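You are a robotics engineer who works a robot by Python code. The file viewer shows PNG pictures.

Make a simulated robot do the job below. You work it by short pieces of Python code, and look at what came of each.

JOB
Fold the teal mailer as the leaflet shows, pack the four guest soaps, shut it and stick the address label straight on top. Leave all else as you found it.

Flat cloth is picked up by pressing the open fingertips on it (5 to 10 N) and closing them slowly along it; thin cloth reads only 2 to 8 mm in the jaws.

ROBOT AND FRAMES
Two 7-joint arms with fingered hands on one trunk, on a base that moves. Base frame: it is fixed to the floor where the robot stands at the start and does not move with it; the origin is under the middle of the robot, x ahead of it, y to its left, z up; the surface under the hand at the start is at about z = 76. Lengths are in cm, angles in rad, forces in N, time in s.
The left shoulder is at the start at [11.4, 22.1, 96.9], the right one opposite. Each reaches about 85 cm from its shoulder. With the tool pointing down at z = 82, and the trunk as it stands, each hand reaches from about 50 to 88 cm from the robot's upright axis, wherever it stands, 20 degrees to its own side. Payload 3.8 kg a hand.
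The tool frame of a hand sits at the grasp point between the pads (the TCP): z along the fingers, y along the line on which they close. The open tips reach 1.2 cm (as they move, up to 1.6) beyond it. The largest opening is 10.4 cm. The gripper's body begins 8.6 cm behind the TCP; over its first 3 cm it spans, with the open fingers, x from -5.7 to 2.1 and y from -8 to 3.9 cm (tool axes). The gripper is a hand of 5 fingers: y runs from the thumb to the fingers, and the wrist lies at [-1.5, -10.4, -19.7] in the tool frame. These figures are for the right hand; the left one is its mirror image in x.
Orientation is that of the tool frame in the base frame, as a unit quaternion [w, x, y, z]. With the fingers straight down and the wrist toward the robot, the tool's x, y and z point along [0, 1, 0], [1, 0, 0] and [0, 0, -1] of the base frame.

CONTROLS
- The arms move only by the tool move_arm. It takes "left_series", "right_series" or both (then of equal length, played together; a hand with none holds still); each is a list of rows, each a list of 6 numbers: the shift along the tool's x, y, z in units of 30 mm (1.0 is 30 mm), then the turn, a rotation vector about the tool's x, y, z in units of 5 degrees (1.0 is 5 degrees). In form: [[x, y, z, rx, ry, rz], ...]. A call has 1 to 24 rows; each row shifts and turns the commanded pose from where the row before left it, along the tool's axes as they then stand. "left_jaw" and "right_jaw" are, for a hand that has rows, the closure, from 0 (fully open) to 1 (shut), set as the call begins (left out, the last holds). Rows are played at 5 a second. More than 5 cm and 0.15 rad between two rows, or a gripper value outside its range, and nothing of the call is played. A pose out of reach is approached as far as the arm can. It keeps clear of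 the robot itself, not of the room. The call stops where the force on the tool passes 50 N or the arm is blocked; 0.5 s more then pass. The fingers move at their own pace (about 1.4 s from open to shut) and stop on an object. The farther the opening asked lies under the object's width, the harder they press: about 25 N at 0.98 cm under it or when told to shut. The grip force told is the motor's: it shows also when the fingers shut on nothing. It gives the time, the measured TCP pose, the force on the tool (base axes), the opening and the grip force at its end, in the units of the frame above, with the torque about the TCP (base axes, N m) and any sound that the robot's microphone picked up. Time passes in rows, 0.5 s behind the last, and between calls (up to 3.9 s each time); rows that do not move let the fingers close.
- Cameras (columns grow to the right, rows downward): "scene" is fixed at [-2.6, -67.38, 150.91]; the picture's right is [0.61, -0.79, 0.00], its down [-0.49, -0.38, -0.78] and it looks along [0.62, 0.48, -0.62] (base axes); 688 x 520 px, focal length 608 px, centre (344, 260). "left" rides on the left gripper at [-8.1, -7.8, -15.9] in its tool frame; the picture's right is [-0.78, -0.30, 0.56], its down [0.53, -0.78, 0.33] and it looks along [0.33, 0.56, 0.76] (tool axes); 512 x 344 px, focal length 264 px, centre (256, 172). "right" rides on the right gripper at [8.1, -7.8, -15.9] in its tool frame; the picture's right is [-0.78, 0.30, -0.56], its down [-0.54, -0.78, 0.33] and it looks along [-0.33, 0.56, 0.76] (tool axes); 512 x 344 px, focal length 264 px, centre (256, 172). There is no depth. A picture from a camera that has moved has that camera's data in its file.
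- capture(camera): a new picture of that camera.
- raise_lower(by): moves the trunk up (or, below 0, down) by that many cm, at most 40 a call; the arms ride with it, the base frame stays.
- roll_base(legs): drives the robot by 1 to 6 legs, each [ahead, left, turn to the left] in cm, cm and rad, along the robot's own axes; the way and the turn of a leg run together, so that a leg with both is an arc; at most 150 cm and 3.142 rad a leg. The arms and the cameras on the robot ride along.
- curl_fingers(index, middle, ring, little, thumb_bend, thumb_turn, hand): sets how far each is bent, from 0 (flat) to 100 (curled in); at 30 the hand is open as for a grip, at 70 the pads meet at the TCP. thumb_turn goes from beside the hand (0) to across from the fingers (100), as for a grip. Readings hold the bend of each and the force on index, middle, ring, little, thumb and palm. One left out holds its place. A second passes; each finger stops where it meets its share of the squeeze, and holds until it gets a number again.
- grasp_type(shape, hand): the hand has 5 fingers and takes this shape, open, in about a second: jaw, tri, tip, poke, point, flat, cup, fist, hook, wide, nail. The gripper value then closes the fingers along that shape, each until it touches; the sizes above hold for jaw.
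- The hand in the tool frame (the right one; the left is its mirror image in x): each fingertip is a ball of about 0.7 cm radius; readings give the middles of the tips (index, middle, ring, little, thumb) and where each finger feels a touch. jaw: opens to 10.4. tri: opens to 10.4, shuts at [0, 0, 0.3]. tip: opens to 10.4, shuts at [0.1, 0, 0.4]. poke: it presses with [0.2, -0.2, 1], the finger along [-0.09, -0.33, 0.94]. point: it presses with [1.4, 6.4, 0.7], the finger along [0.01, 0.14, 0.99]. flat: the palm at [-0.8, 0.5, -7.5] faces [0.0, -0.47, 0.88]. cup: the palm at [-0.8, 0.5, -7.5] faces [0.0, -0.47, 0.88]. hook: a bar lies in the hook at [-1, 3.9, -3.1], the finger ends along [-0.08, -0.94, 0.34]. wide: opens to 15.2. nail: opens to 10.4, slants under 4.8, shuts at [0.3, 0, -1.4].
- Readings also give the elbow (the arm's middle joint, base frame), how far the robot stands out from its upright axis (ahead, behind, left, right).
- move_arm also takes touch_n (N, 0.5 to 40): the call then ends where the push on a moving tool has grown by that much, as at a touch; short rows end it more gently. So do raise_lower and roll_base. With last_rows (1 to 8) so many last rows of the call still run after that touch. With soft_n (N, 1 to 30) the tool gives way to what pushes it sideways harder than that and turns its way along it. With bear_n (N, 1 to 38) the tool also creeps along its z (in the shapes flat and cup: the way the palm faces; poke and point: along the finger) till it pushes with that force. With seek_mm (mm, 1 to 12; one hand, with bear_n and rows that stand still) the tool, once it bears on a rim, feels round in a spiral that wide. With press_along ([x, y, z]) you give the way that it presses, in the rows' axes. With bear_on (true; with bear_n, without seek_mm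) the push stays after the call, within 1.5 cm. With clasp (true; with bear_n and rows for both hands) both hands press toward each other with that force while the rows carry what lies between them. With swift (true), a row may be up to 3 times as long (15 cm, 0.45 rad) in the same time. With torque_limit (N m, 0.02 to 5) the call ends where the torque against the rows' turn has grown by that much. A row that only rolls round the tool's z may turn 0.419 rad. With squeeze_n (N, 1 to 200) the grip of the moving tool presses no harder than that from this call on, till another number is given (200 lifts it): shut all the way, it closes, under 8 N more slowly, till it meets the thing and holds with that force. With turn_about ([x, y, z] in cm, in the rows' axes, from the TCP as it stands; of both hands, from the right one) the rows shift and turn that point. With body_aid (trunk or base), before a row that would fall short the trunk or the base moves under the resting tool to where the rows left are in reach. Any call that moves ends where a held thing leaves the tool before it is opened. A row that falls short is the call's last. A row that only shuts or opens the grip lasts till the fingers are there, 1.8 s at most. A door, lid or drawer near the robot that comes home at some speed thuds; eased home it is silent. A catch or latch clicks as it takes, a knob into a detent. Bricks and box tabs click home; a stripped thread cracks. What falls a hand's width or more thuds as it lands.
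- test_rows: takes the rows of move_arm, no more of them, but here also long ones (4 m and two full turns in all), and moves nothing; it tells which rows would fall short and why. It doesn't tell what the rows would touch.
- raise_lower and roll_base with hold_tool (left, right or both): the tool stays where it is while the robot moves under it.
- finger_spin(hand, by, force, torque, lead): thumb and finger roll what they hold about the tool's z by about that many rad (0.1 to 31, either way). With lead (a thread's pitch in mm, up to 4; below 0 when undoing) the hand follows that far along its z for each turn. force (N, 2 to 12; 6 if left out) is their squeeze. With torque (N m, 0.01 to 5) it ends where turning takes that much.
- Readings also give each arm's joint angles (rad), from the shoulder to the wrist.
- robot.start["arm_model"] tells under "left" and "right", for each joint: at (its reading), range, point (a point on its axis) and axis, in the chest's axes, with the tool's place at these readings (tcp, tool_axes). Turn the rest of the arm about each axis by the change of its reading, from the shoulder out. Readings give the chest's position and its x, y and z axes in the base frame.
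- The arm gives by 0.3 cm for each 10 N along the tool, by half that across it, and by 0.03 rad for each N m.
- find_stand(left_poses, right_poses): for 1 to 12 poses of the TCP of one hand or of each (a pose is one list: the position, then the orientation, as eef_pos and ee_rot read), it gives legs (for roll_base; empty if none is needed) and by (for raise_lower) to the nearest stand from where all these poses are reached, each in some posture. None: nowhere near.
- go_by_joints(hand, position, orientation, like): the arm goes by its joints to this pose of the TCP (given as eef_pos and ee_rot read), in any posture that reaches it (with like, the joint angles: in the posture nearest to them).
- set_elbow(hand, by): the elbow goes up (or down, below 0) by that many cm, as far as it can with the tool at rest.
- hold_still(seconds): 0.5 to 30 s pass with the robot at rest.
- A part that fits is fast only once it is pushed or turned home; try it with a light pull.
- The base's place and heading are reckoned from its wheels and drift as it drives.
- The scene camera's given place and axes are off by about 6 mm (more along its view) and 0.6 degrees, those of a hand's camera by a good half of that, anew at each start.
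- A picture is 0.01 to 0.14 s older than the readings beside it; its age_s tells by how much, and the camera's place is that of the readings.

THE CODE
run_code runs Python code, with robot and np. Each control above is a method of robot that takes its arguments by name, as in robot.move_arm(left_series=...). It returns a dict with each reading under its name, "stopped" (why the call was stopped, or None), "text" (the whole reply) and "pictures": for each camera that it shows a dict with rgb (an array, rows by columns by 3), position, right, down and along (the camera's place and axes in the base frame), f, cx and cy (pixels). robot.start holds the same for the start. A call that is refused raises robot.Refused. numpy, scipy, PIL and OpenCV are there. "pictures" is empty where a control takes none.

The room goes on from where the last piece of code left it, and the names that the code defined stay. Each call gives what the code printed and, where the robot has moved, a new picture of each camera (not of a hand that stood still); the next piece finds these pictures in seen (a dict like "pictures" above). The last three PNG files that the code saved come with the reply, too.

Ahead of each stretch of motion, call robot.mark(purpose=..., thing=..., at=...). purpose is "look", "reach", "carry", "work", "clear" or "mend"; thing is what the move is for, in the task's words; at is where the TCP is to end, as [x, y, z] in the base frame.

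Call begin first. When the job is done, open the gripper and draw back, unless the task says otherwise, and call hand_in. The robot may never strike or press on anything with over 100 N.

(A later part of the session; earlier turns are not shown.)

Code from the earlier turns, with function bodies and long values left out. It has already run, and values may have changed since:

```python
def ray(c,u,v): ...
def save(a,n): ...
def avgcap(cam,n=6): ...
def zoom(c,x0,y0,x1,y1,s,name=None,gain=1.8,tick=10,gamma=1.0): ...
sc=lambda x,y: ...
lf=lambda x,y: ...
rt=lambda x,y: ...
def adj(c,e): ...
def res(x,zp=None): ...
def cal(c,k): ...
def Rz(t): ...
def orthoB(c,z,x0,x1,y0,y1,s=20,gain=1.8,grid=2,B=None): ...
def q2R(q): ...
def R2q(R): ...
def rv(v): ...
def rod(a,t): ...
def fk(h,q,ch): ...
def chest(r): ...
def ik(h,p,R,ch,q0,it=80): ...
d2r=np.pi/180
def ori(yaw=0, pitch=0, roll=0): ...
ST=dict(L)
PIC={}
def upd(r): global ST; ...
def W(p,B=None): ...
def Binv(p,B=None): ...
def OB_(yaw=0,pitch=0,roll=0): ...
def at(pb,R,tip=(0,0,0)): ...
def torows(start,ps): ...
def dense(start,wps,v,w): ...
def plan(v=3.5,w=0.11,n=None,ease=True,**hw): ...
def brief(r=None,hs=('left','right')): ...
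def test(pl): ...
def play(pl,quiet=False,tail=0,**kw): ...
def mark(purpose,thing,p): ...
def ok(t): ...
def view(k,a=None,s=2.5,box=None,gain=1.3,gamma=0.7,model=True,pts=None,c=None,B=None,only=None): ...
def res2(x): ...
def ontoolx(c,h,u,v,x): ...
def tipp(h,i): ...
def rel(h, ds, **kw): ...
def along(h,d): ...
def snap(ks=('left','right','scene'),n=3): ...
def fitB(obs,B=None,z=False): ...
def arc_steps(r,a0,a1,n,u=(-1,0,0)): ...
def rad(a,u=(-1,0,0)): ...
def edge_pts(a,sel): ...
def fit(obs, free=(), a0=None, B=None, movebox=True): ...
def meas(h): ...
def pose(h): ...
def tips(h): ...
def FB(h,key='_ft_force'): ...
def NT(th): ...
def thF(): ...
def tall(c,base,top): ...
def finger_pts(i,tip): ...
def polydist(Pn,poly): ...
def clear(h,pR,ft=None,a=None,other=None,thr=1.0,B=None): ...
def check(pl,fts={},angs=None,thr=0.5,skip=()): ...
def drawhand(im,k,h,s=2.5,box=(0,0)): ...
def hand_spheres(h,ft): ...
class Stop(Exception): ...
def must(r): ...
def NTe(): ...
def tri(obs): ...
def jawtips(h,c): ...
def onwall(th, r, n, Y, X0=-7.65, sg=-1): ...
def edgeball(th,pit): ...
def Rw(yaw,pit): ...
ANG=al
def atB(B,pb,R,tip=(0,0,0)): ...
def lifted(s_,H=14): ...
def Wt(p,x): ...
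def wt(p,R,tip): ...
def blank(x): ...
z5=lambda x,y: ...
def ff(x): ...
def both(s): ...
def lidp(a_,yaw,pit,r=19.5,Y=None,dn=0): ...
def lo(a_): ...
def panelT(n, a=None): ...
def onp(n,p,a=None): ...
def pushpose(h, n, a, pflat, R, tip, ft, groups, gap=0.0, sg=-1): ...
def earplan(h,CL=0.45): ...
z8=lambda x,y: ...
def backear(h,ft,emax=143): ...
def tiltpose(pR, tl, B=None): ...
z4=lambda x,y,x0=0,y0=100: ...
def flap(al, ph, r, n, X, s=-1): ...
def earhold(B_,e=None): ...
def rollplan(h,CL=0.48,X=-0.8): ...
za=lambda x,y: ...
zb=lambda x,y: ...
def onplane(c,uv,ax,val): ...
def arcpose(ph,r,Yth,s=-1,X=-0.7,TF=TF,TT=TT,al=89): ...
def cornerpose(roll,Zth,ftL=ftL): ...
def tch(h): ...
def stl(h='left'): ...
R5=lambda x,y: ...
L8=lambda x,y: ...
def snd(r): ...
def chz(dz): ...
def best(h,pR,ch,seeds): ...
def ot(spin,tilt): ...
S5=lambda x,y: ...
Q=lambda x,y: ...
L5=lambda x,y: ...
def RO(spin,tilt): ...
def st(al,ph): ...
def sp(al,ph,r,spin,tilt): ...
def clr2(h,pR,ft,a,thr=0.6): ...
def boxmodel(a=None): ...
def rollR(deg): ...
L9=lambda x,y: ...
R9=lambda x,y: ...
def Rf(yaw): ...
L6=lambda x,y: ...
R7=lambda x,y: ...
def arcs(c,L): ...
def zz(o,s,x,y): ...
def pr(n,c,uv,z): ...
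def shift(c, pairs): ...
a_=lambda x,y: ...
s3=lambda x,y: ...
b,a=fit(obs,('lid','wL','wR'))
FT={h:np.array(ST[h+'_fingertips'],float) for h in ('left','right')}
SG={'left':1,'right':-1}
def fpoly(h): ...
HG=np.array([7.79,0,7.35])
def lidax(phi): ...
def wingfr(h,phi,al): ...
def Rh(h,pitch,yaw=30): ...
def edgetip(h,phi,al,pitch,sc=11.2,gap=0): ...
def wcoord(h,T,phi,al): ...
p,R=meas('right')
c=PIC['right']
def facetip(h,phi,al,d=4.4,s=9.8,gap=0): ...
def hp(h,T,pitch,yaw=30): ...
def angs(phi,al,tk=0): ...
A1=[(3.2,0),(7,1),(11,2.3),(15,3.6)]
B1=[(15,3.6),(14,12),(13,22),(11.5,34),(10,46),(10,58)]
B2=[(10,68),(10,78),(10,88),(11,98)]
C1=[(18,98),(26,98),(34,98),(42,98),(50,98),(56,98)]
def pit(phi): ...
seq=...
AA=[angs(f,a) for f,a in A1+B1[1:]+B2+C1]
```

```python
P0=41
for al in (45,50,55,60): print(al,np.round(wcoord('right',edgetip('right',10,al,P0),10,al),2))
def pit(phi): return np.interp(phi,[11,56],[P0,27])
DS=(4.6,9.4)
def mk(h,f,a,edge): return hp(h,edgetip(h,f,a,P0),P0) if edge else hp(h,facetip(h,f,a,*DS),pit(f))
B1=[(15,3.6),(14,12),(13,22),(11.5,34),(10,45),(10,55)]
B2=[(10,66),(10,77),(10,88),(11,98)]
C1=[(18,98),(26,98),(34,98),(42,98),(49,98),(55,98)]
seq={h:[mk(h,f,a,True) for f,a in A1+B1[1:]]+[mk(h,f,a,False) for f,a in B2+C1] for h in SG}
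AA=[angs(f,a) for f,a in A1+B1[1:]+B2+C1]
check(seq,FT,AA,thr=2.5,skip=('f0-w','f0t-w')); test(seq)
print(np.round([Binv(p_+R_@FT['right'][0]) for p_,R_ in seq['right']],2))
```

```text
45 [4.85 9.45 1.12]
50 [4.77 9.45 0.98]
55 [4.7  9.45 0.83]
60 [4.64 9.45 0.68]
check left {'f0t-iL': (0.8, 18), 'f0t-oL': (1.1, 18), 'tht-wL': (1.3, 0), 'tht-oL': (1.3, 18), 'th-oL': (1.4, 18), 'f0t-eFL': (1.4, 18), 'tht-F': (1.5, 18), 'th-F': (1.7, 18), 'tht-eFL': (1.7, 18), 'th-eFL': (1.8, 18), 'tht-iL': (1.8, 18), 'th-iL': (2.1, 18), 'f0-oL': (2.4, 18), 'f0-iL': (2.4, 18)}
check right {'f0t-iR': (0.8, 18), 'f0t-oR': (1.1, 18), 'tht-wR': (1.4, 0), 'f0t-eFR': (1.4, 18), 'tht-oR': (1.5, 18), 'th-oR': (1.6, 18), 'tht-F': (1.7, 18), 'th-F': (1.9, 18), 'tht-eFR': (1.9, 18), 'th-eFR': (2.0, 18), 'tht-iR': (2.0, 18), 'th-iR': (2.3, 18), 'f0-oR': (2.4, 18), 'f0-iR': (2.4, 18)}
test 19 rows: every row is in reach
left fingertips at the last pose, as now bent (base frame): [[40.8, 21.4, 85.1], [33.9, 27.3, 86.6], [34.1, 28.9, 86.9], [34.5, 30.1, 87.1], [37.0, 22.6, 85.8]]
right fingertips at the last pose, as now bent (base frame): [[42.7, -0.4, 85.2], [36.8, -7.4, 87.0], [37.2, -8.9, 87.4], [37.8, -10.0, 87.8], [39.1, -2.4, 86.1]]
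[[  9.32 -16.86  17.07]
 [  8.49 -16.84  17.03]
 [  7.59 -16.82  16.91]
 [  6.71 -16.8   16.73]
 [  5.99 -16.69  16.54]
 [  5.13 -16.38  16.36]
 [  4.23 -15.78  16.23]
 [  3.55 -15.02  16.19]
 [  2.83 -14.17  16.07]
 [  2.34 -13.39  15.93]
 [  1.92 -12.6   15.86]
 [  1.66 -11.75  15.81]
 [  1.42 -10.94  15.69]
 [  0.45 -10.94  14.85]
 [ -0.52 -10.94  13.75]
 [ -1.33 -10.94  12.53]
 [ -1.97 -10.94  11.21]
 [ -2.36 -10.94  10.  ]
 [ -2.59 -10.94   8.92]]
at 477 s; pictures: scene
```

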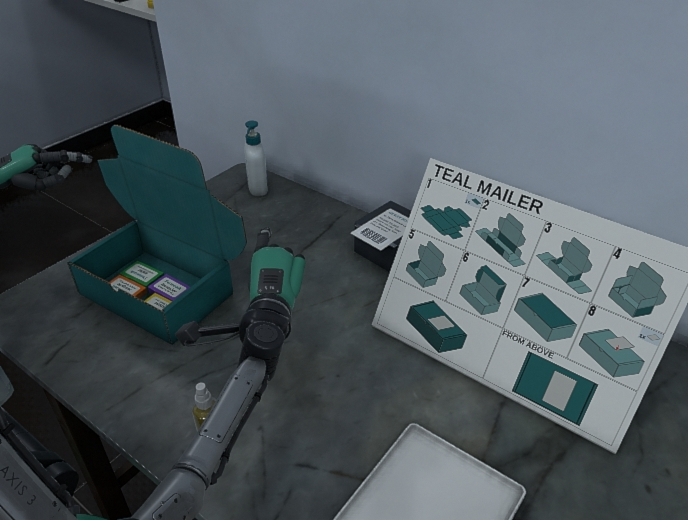

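```python
mark('work','lid wings',seq['right'][12][0])
w={h:[hp(h,np.array([9.9,SG[h]*19.3,17.2]),45),hp(h,np.array([10.1,SG[h]*17.0,17.07]),P0)] for h in SG}
pl=plan(v=1.6,w=0.08,**w)
for h in SG: pl[h]=pl[h]+seq[h][:4]
check(pl,FT,thr=0.6)
r=must(play(pl))
for h in SG: print(h,np.round(tips(h)[0],2),tch(h),ST[h+'_finger forces'])
snap(n=4)
a=angs(15,3.6)
save(view('right',a,s=2.2),'a.png'); save(view('left',a,s=2.2),'b.png'); save(view('scene',a,s=3,box=(0,100,340,400)),'c.png')
```

```text
check left {'f0t-wL': (-0.5, 6), 'f0-wL': (-0.4, 5)}
check right {'f0t-wR': (-0.5, 6), 'f0-wR': (-0.4, 5)}
t 478.9 stopped: None
  left B [ 3.27 20.36 12.43] F [-0.3, 0.8, 0.7] T [-0.05, 0.01, 0.07] gap 9.59 ff [1.0, 0.0, 0.0, 0.1, 0.0, 0.0] q [-0.11, 1.41, -0.6, 1.86, 1.21, 0.45, -0.07]
  right B [  3.48 -20.34  12.52] F [0.3, -2.7, -0.1] T [0.07, 0.05, -0.06] gap 0.0 ff [1.2, 0.0, 0.0, 0.0, 0.0, 0.1] q [0.32, 0.9, -0.87, 1.9, 2.38, 0.18, -1.56]
   ['left_touch: [[-2.01, 5.96, -1.98], -, -, -, -]', 'right_touch: [[1.97, 5.84, -1.84], -, -, -, -]', "left joints allow a turn about the tool's z of: [4.363, -1.222]", "right joints allow a turn about the tool's z of: [2.793, -4.887]", 'stops so far: 1, the hardest at 52 N']
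left [ 6.73 16.93 16.55] [[5.02, 17.03, 17.85], None, None, None, None] [1.0, 0.0, 0.0, 0.1, 0.0, 0.0]
right [  6.9  -16.92  16.66] [[5.25, -17.11, 17.77], None, None, None, None] [1.2, 0.0, 0.0, 0.0, 0.0, 0.1]
at 479 s; pictures: scene, right, left, a.png, b.png, c.png
```

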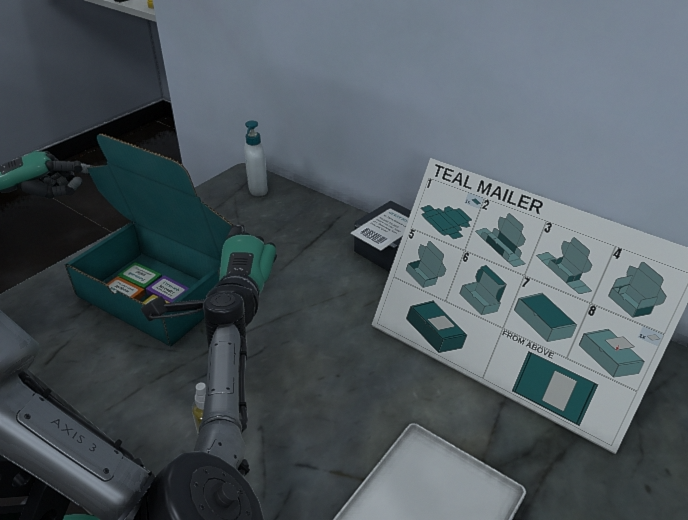

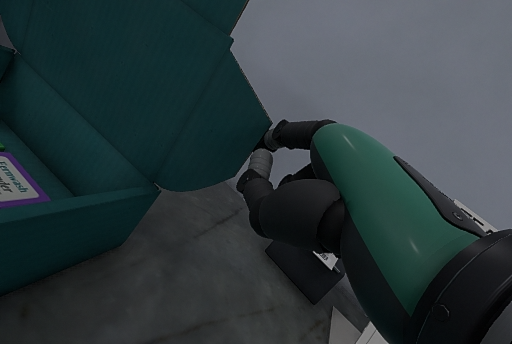

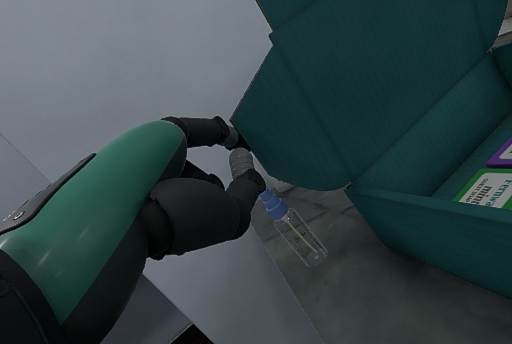

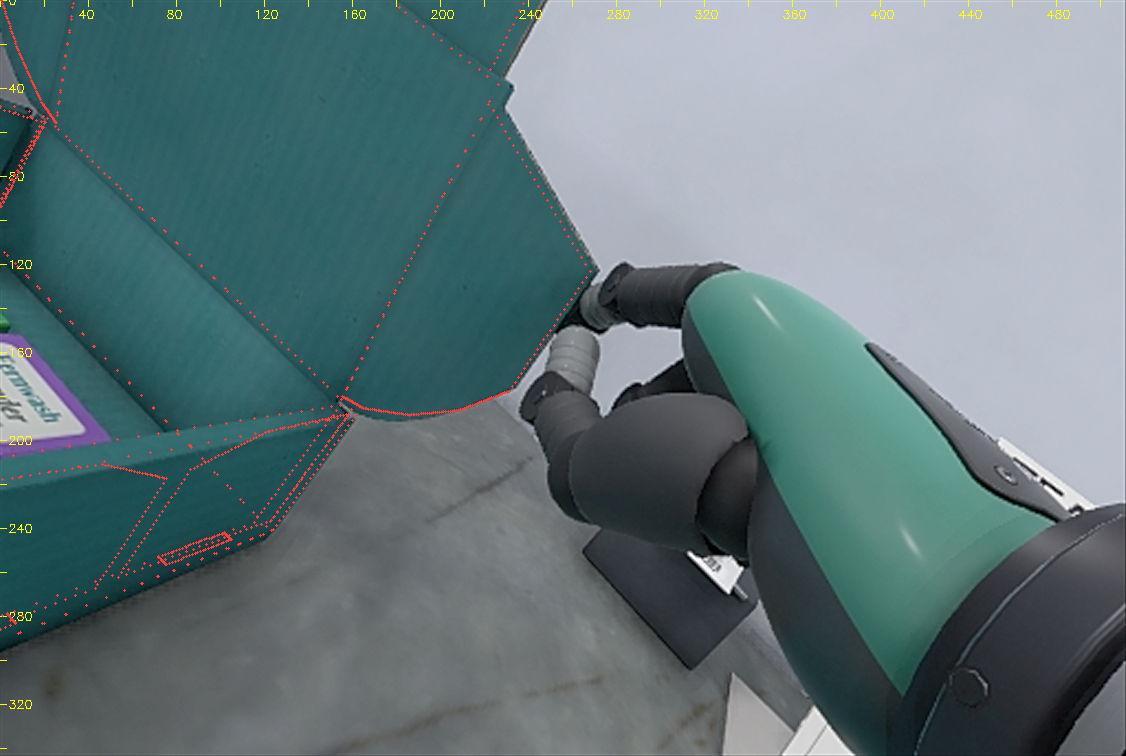

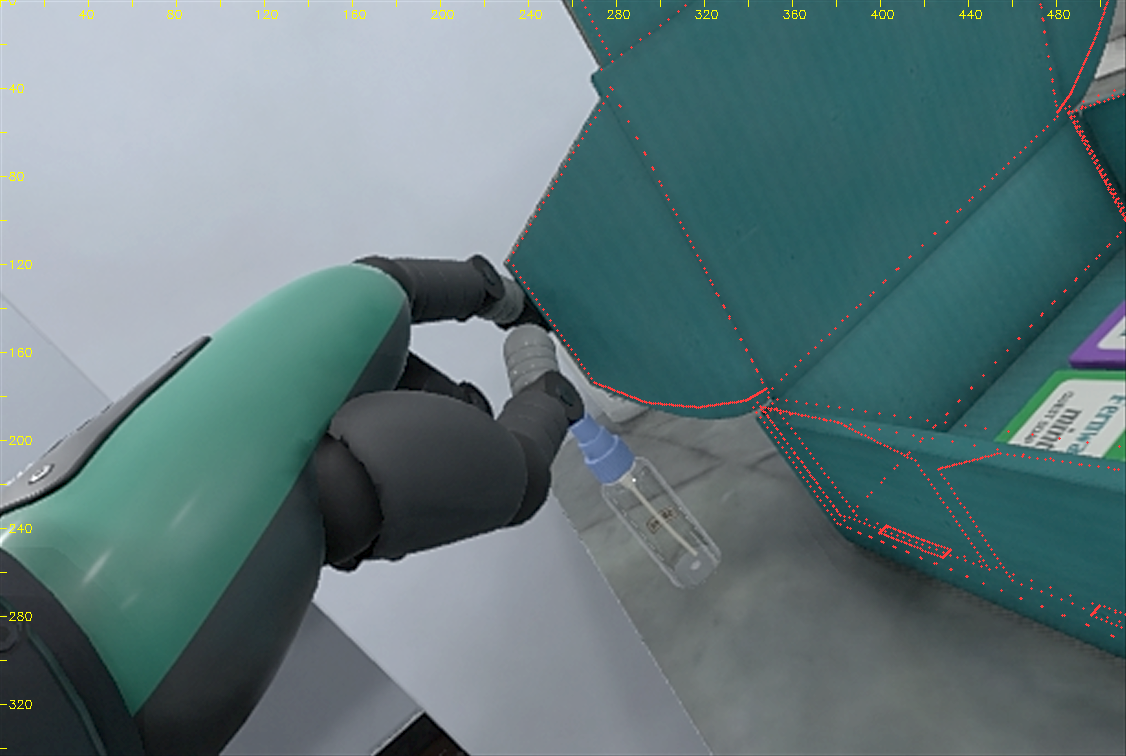

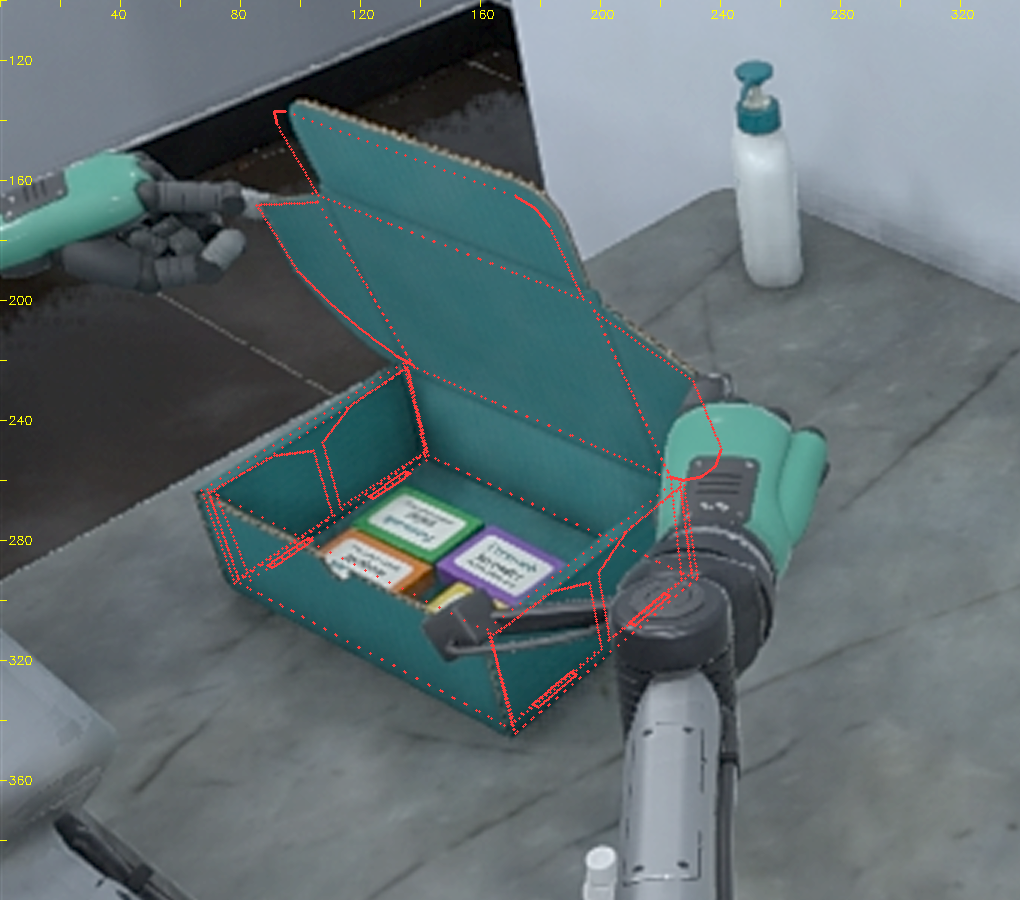

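```python
obs=[('right','wR',5,a_(599,269)),('right','wR',4,a_(513,388)),('right','wR',6,a_(504,106)),('right','lid',1,a_(514,89)),('right','lid',0,a_(345,406)),
('left','wL',5,a_(504,263)),('left','wL',4,a_(593,384)),('left','wL',6,a_(599,95)),('left','lid',2,a_(591,77)),('left','lid',3,a_(770,398)),
('scene','wL',5,s3(258,203)),('scene','wL',6,s3(318,199)),('scene','wR',6,s3(603,305)),('scene','F',2,s3(198,496)),('scene','oR',0,s3(510,736))]
b,a=fit(obs,('lid','wL','wR'),a0=angs(12,3))
print(Binv(b['c']))
save(view('right',a,s=5,box=(140,20,300,200),B=b),'a.png'); save(view('left',a,s=5,box=(210,20,370,200),B=b),'b.png')
```

```text
box [44.15 10.73 76.28] 0.091 {'lid': np.float64(12.0), 'wL': np.float64(6.3), 'wR': np.float64(3.2)} res [-0.7 -0.4  0.2 -0.8 -1.7  0.5 -1.6 -0.1 -3.1 -3.4 -0.  -2.7  0.4 -1.2  0.4 -0.9 -0.9 -1.4  0.2 -2.2  0.  -0.7  2.4 -1.8  0.3 -1.7  1.9 -1.4  1.3
 -0.5]
[-0.2   0.01  0.  ]
at 479 s; pictures: a.png, b.png
```

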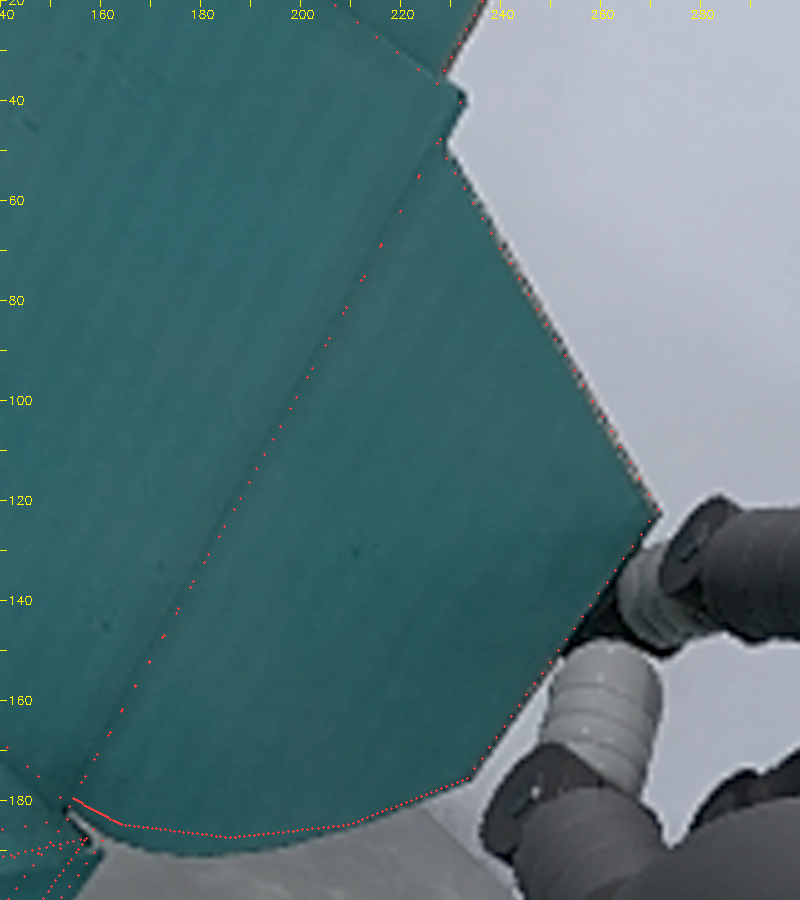

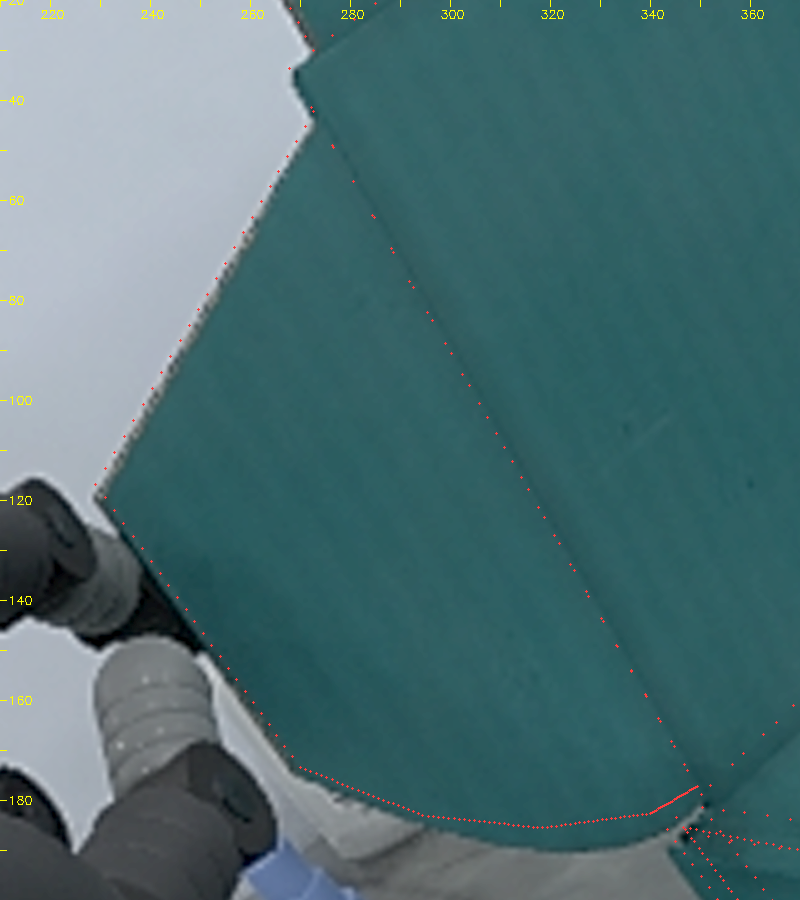

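```python
obs2=obs+[('right','oR',2,(160,190.5)),('left','oL',2,(344,190)),('right','oR',3,a_(272,538)),('left','oL',3,a_(845,537))]
b,a=fit(obs2,('lid','wL','wR','B'),a0=angs(12,3)); print(Binv(b['c']))
b,a=fit(obs[4:5]+obs[9:10]+obs[-2:],(),a0=angs(12,3)); print(Binv(b['c']))
b2,a=fit(obs,('lid','wL','wR'),a0=angs(12,3),B=b,movebox=False)
```

```text
box [43.92 10.71 76.28] 0.097 {'lid': np.float64(16.1), 'wL': np.float64(5.9), 'wR': np.float64(3.4), 'B': np.float64(85.6)} res [-1.1  0.2  0.4 -0.8 -2.   1.3 -2.   0.7 -1.9 -3.8  0.1 -1.9  0.1 -0.6  0.8 -0.3 -0.4 -0.9 -0.9 -1.8 -0.1 -0.4  2.2 -1.5  0.5 -1.6  0.6 -0.4  0.8
  0.2 -0.8 -2.5  0.9 -3.6 -2.2 -3.9 -0.  -3.7]
[-0.43  0.    0.  ]
box [44.01 10.77 76.28] 0.093 {} res [-4.3 -3.8  0.7 -1.6  1.  -1.   0.7 -0.2]
[-0.33  0.06  0.  ]
box [44.01 10.77 76.28] 0.093 {'lid': np.float64(11.5), 'wL': np.float64(6.6), 'wR': np.float64(2.4)} res [-0.6 -1.2  0.1 -1.6 -2.  -0.1 -1.8 -0.7 -4.3 -3.8 -0.6 -2.7  0.4 -0.7 -0.3 -0.9 -1.6 -1.3  0.7 -1.6 -0.6 -0.6  2.  -2.   0.1 -2.   1.  -1.   0.7
 -0.2]
at 479 s; pictures: none, as the robot has not moved
```

```python
BX=dict(c=np.array([43.97,10.75,76.28]),th=0.094)
off={h:tips(h)[0]-edgetip(h,11,4.5,P0) for h in SG}; print(off)
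st=[(10.5,10,0.8),(10,18,0.5),(10,27,0.25),(10,36,0.1),(10,45,0)]
pl={h:[hp(h,edgetip(h,f,a,P0)+off[h]*k*np.array([1,0.5,1]),P0) for f,a,k in st] for h in SG}
r=must(play(pl))
for h in SG: print(h,np.round(tips(h)[0],2),tch(h),ST[h+'_finger forces'])
snap(n=4)
a=angs(10,45)
save(view('right',a,s=2.2),'a.png'); save(view('left',a,s=2.2),'b.png'); save(view('scene',a,s=3,box=(0,100,340,400)),'c.png')
```

```text
{'left': array([-0.08, -0.01, -0.34]), 'right': array([-0.26, -0.23, -0.2 ])}
t 480.4 stopped: None
  left B [ 0.08 18.67 11.85] F [-0.9, 6.7, 0.2] T [-0.39, -0.1, 0.03] gap 9.59 ff [6.3, 0.0, 0.1, 0.0, 0.0, 0.1] q [-0.23, 1.48, -0.6, 1.97, 1.41, 0.56, -0.28]
  right B [  0.09 -18.69  12.27] F [-1.1, -7.4, 2.4] T [0.47, 0.06, 0.0] gap 9.6 ff [7.4, 0.0, 0.0, 0.0, 6.3, 0.0] q [0.2, 0.91, -0.84, 1.99, 2.36, 0.24, -1.61]
   ['left_touch: [[-1.88, 5.32, -3.83], -, -, -, -]', 'right_touch: [[1.64, 5.1, -3.89], -, -, -, [1.7, 3.7, -2.01]]', "left joints allow a turn about the tool's z of: [4.189, -1.396]", "right joints allow a turn about the tool's z of: [2.269, -5.061]", 'stops so far: 1, the hardest at 52 N']
left [ 3.5  15.28 15.98] [[0.44, 16.43, 18.27], None, None, None, None] [6.3, 0.0, 0.1, 0.0, 0.0, 0.1]
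right [  3.56 -15.51  16.61] [[0.35, -16.79, 18.66], None, None, None, [0.47, -16.64, 16.32]] [7.4, 0.0, 0.0, 0.0, 6.3, 0.0]
at 480 s; pictures: scene, right, left, a.png, b.png, c.png
```

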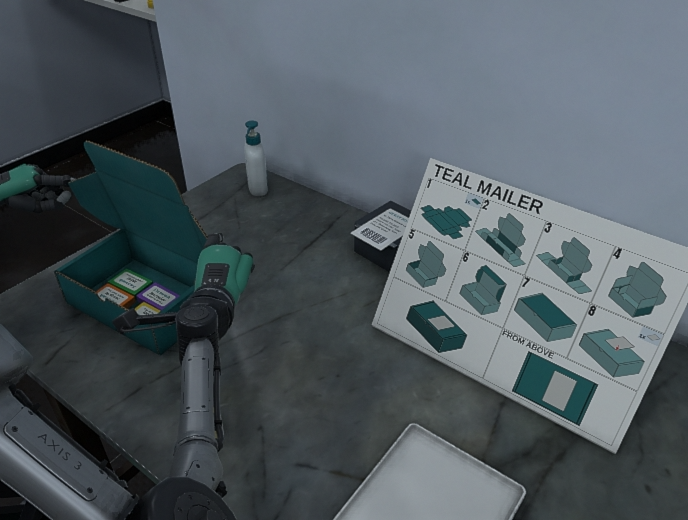

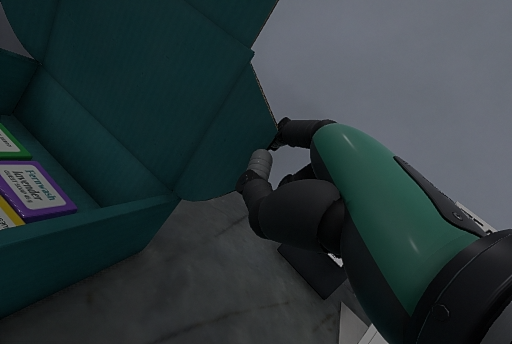

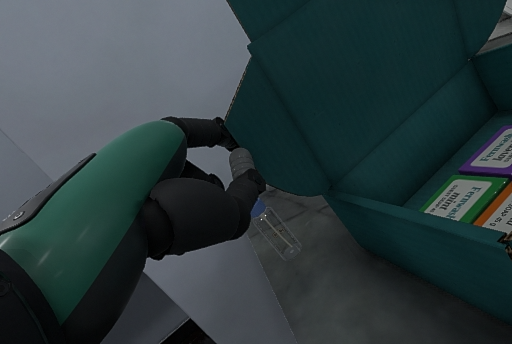

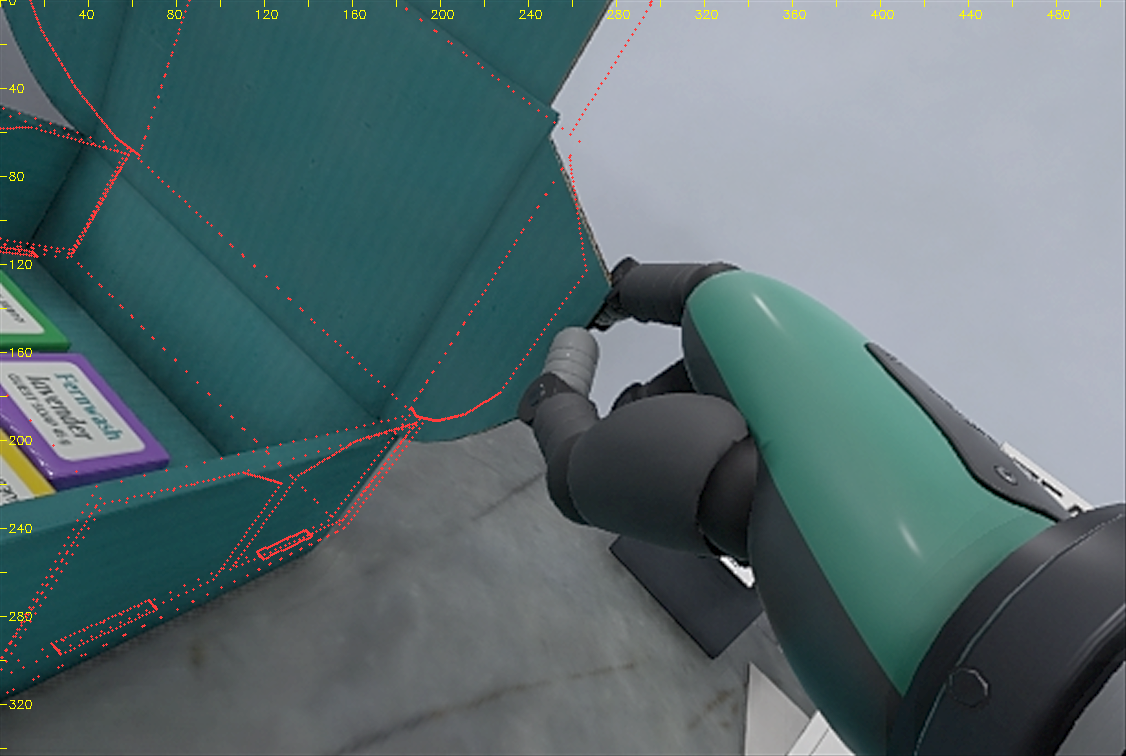

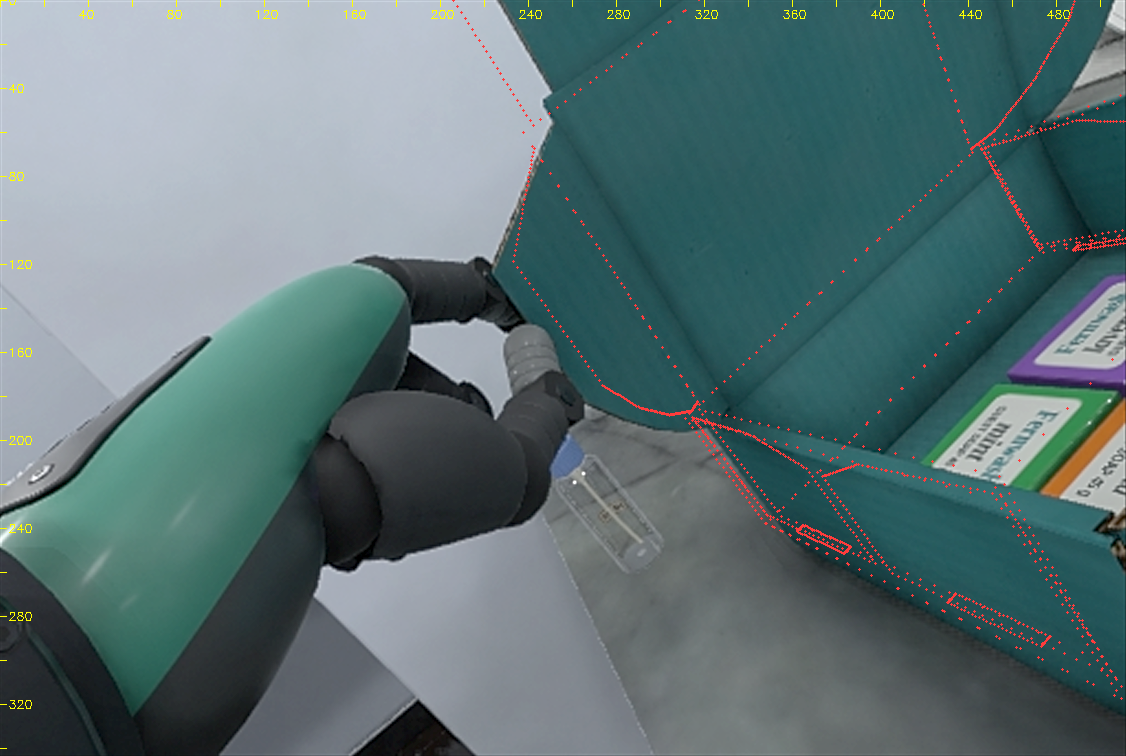

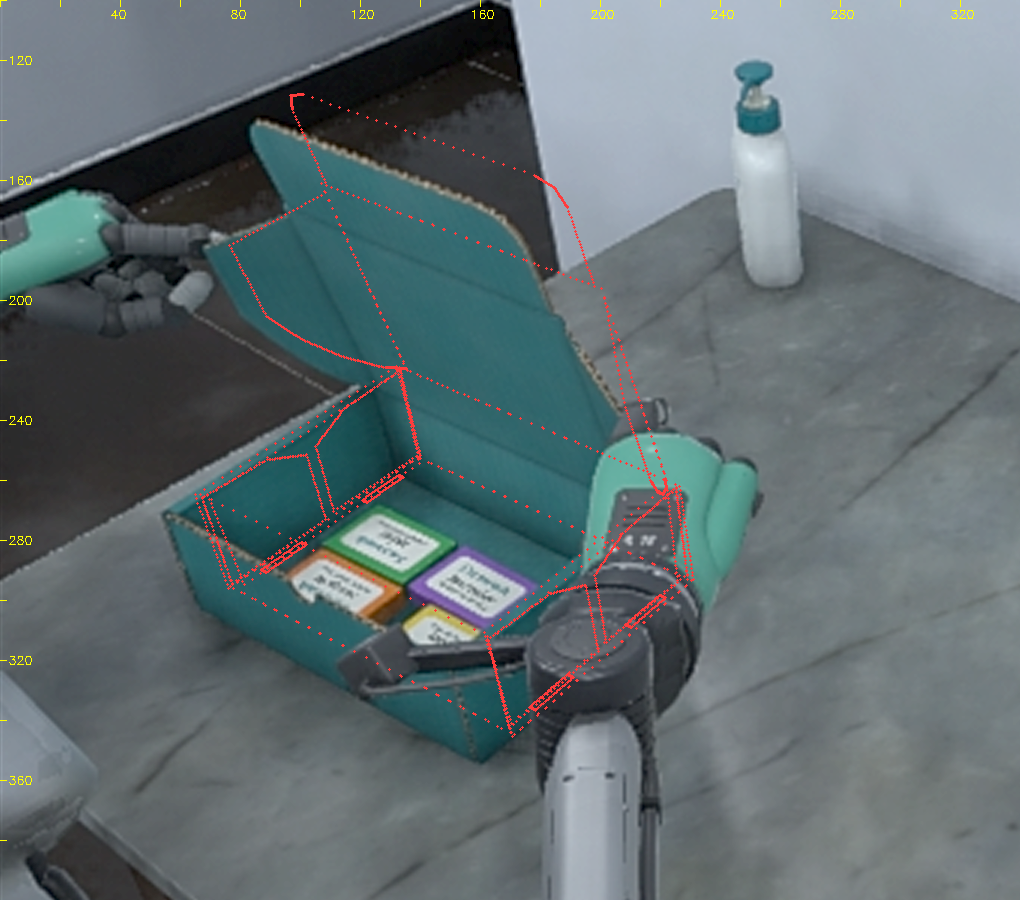

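```python
obs=[('right','wR',5,a_(610,282)),('right','wR',6,a_(551,135)),('right','lid',1,a_(559,116)),('right','lid',0,a_(383,418)),('right','lid',3,a_(92,138)),
('left','wL',5,a_(494,270)),('left','wL',6,a_(552,120)),('left','lid',2,a_(544,102)),('left','lid',3,a_(727,410)),('left','lid',0,a_(1030,133)),
('scene','wL',5,s3(206,250)),('scene','F',2,s3(166,517)),('scene','oR',0,s3(482,761)),('scene','lid',1,s3(562,318))]
b,a=fit(obs,('lid','wL','wR'),a0=angs(12,25),B=dict(c=W((-3,0,0)),th=BX['th'])); print(Binv(b['c']))
for h in SG: print(h,[np.round(Binv(W(t),b),2) for t in tch(h) if t],np.round(Binv(W(tips(h)[0]),b),2))
print(np.round(boxmodel(a)['wL'],2),np.round(boxmodel(a)['wR'],2))
save(view('right',a,s=2.2,B=b),'a.png'); save(view('left',a,s=2.2,B=b),'b.png'); save(view('scene',a,s=3,box=(0,100,340,400),B=b),'c.png')
```

```text
box [41.36 10.41 76.28] 0.086 {'lid': np.float64(12.1), 'wL': np.float64(28.9), 'wR': np.float64(27.6)} res [-0.3  1.5 -0.4 -0.4  0.9  0.1 -1.3  0.1  0.1  3.   0.1  0.2  1.1  0.5 -0.3  0.5  1.  -1.2 -3.1  0.2 -2.2 -0.5 -0.6  0.1 -1.7  2.   0.7 -0.7]
[-2.63 -0.1   0.  ]
left [array([ 2.94, 16.55, 18.27])] [ 6.01 15.42 15.98]
right [array([  3.11, -16.67,  18.66]), array([  3.22, -16.52,  16.32])] [  6.31 -15.37  16.61]
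[[ 7.75 10.8   7.55]
 [ 7.1  11.85  7.83]
 [ 5.8  13.69  9.2 ]
 [ 4.56 15.26 11.  ]
 [ 3.51 16.4  13.14]
 [ 2.44 16.4  18.64]
 [ 5.06 10.8  21.39]] [[  7.75 -10.8    7.55]
 [  7.13 -11.86   7.83]
 [  5.87 -13.72   9.22]
 [  4.67 -15.32  11.02]
 [  3.64 -16.47  13.16]
 [  2.57 -16.47  18.66]
 [  5.06 -10.8   21.39]]
at 480 s; pictures: a.png, b.png, c.png
```

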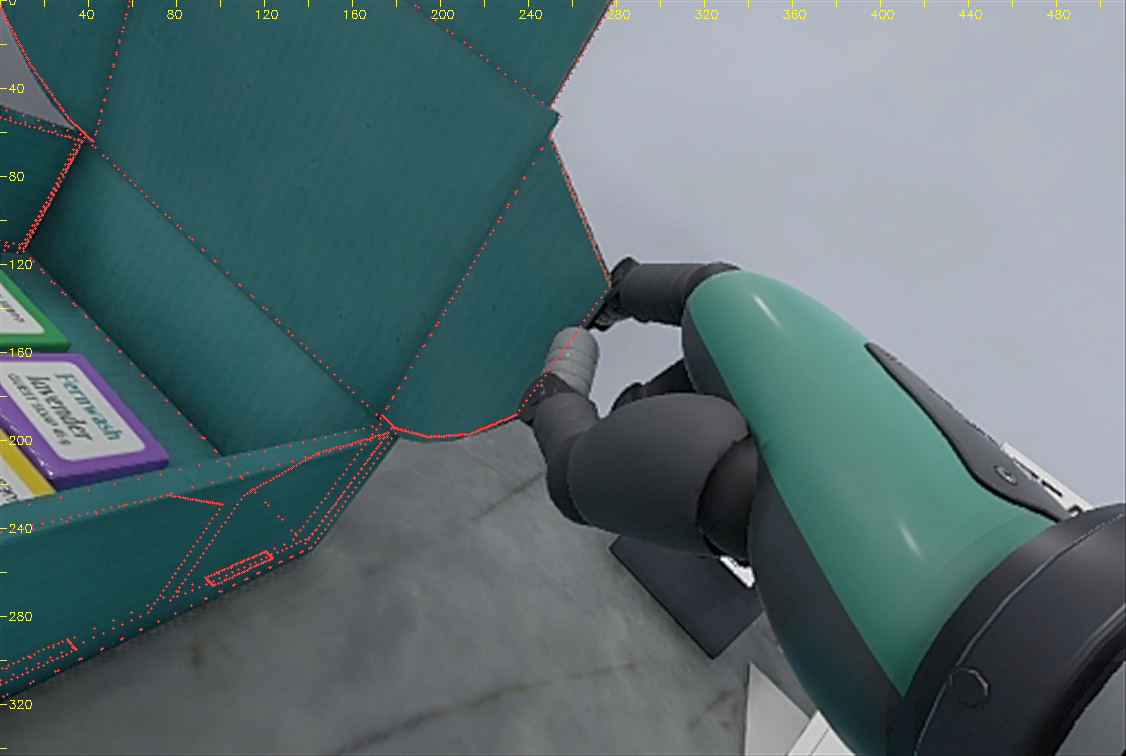

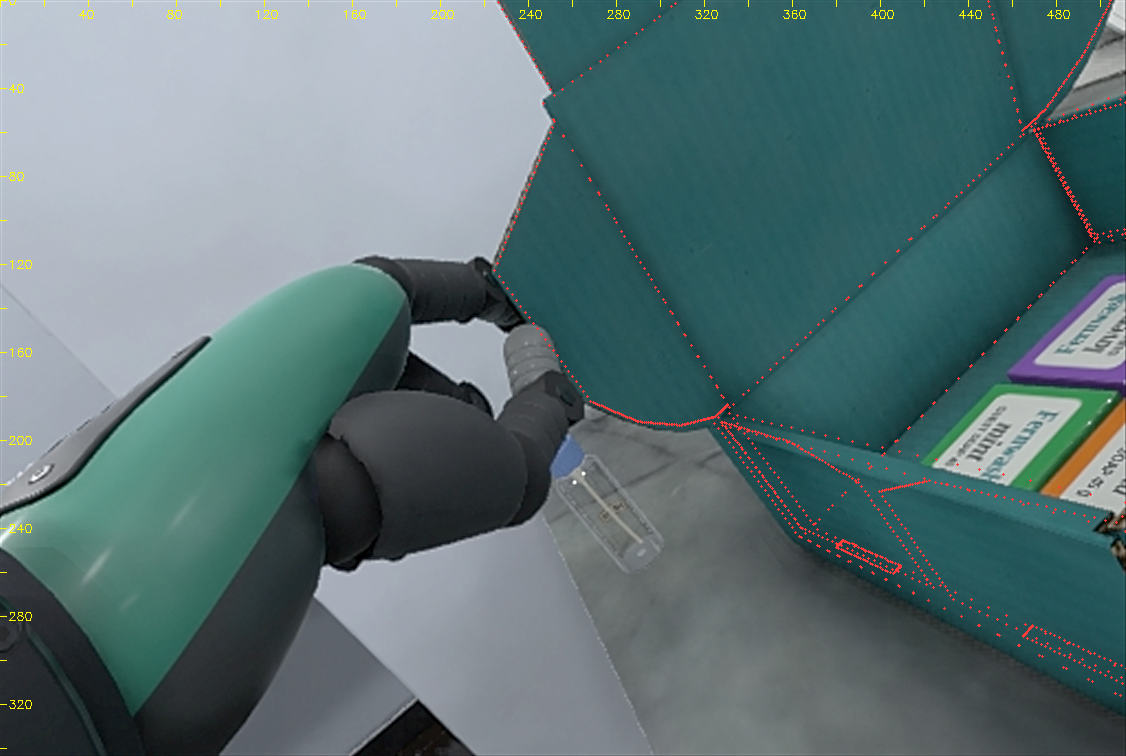

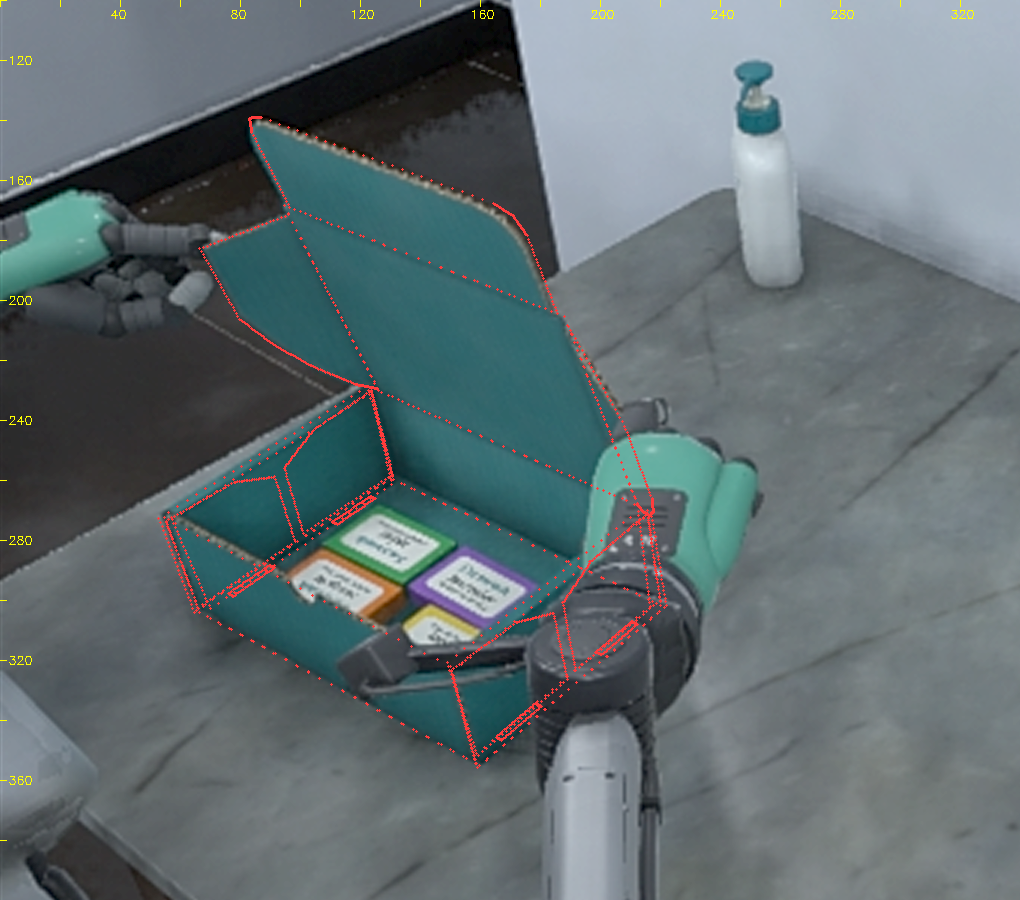

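```python
BX=b; ANG.update(a)
CT={'left':np.array([-1.9,5.3,-3.85]),'right':np.array([1.8,5.15,-3.88])}
def edge(h,phi,al,sc=11.8):
    O_,s_,w_,no=wingfr(h,phi,al); return O_+sc*s_+6.4*w_
C0={h:Binv(pose(h)[0]+pose(h)[1]@CT[h]) for h in SG}; a0={'left':28.9,'right':27.6}; print(C0)
st=[(31,26),(35,21.5),(40,17),(45,13)]
pl={h:[at(C0[h]+edge(h,11,al)-edge(h,11,28.2),OB_(-SG[h]*yw,P0),CT[h]) for al,yw in st] for h in SG}
check(pl,FT,angs(11,45),thr=2.5,skip=('f0-w','f0t-w','tht-w','th-w')); assert ok(test(pl))
mark('work','lid wings',pl['right'][-1][0])
r=must(play(pl))
for h in SG: print(h,np.round(tips(h)[0],2),tch(h),ST[h+'_finger forces'])
snap(n=3)
a=angs(11,45)
save(view('right',a,s=2.2),'a.png'); save(view('left',a,s=2.2),'b.png'); save(view('scene',a,s=3,box=(0,100,340,400)),'c.png')
```

```text
{'left': array([ 2.95, 16.35, 18.21]), 'right': array([  3.13, -16.28,  18.56])}
check left {}
check right {'f1-wR': (2.3, 3)}
test 4 rows: every row is in reach
left fingertips at the last pose, as now bent (base frame): [[44.8, 25.7, 91.9], [36.2, 29.4, 91.7], [35.9, 31.0, 91.8], [35.8, 32.2, 92.2], [40.6, 25.9, 91.9]]
right fingertips at the last pose, as now bent (base frame): [[47.6, -4.1, 92.3], [39.8, -9.0, 91.9], [39.7, -10.6, 92.2], [39.8, -11.8, 92.5], [43.5, -4.8, 92.1]]
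t 481.8 stopped: None
  left B [ 0.25 17.53 11.53] F [-0.5, 1.4, -0.9] T [-0.19, -0.06, 0.04] gap 0.0 ff [2.7, 0.1, 0.1, 0.0, 0.0, 0.1] q [-0.31, 1.39, -0.61, 2.15, 1.94, 0.8, -0.86]
  right B [  0.66 -17.15  11.86] F [-1.7, -3.8, 3.4] T [0.29, -0.04, -0.01] gap 0.0 ff [6.5, 0.1, 0.0, 0.0, 5.4, 0.0] q [0.08, 0.78, -0.88, 2.1, 2.28, 0.66, -1.67]
   ['left_touch: [[-2.03, 5.41, -3.8], -, -, -, -]', 'right_touch: [[1.88, 4.86, -3.77], -, -, -, [1.96, 3.82, -1.94]]', "left joints allow a turn about the tool's z of: [1.047, -2.967]", "right joints allow a turn about the tool's z of: [1.396, -1.92]", 'stops so far: 1, the hardest at 52 N']
left [ 4.51 15.05 15.77] [[1.34, 15.24, 17.97], None, None, None, None] [2.7, 0.1, 0.1, 0.0, 0.0, 0.1]
right [  4.82 -14.81  16.08] [[1.32, -15.23, 18.04], None, None, None, [1.71, -15.02, 15.98]] [6.5, 0.1, 0.0, 0.0, 5.4, 0.0]
at 482 s; pictures: scene, right, left, a.png, b.png, c.png
```

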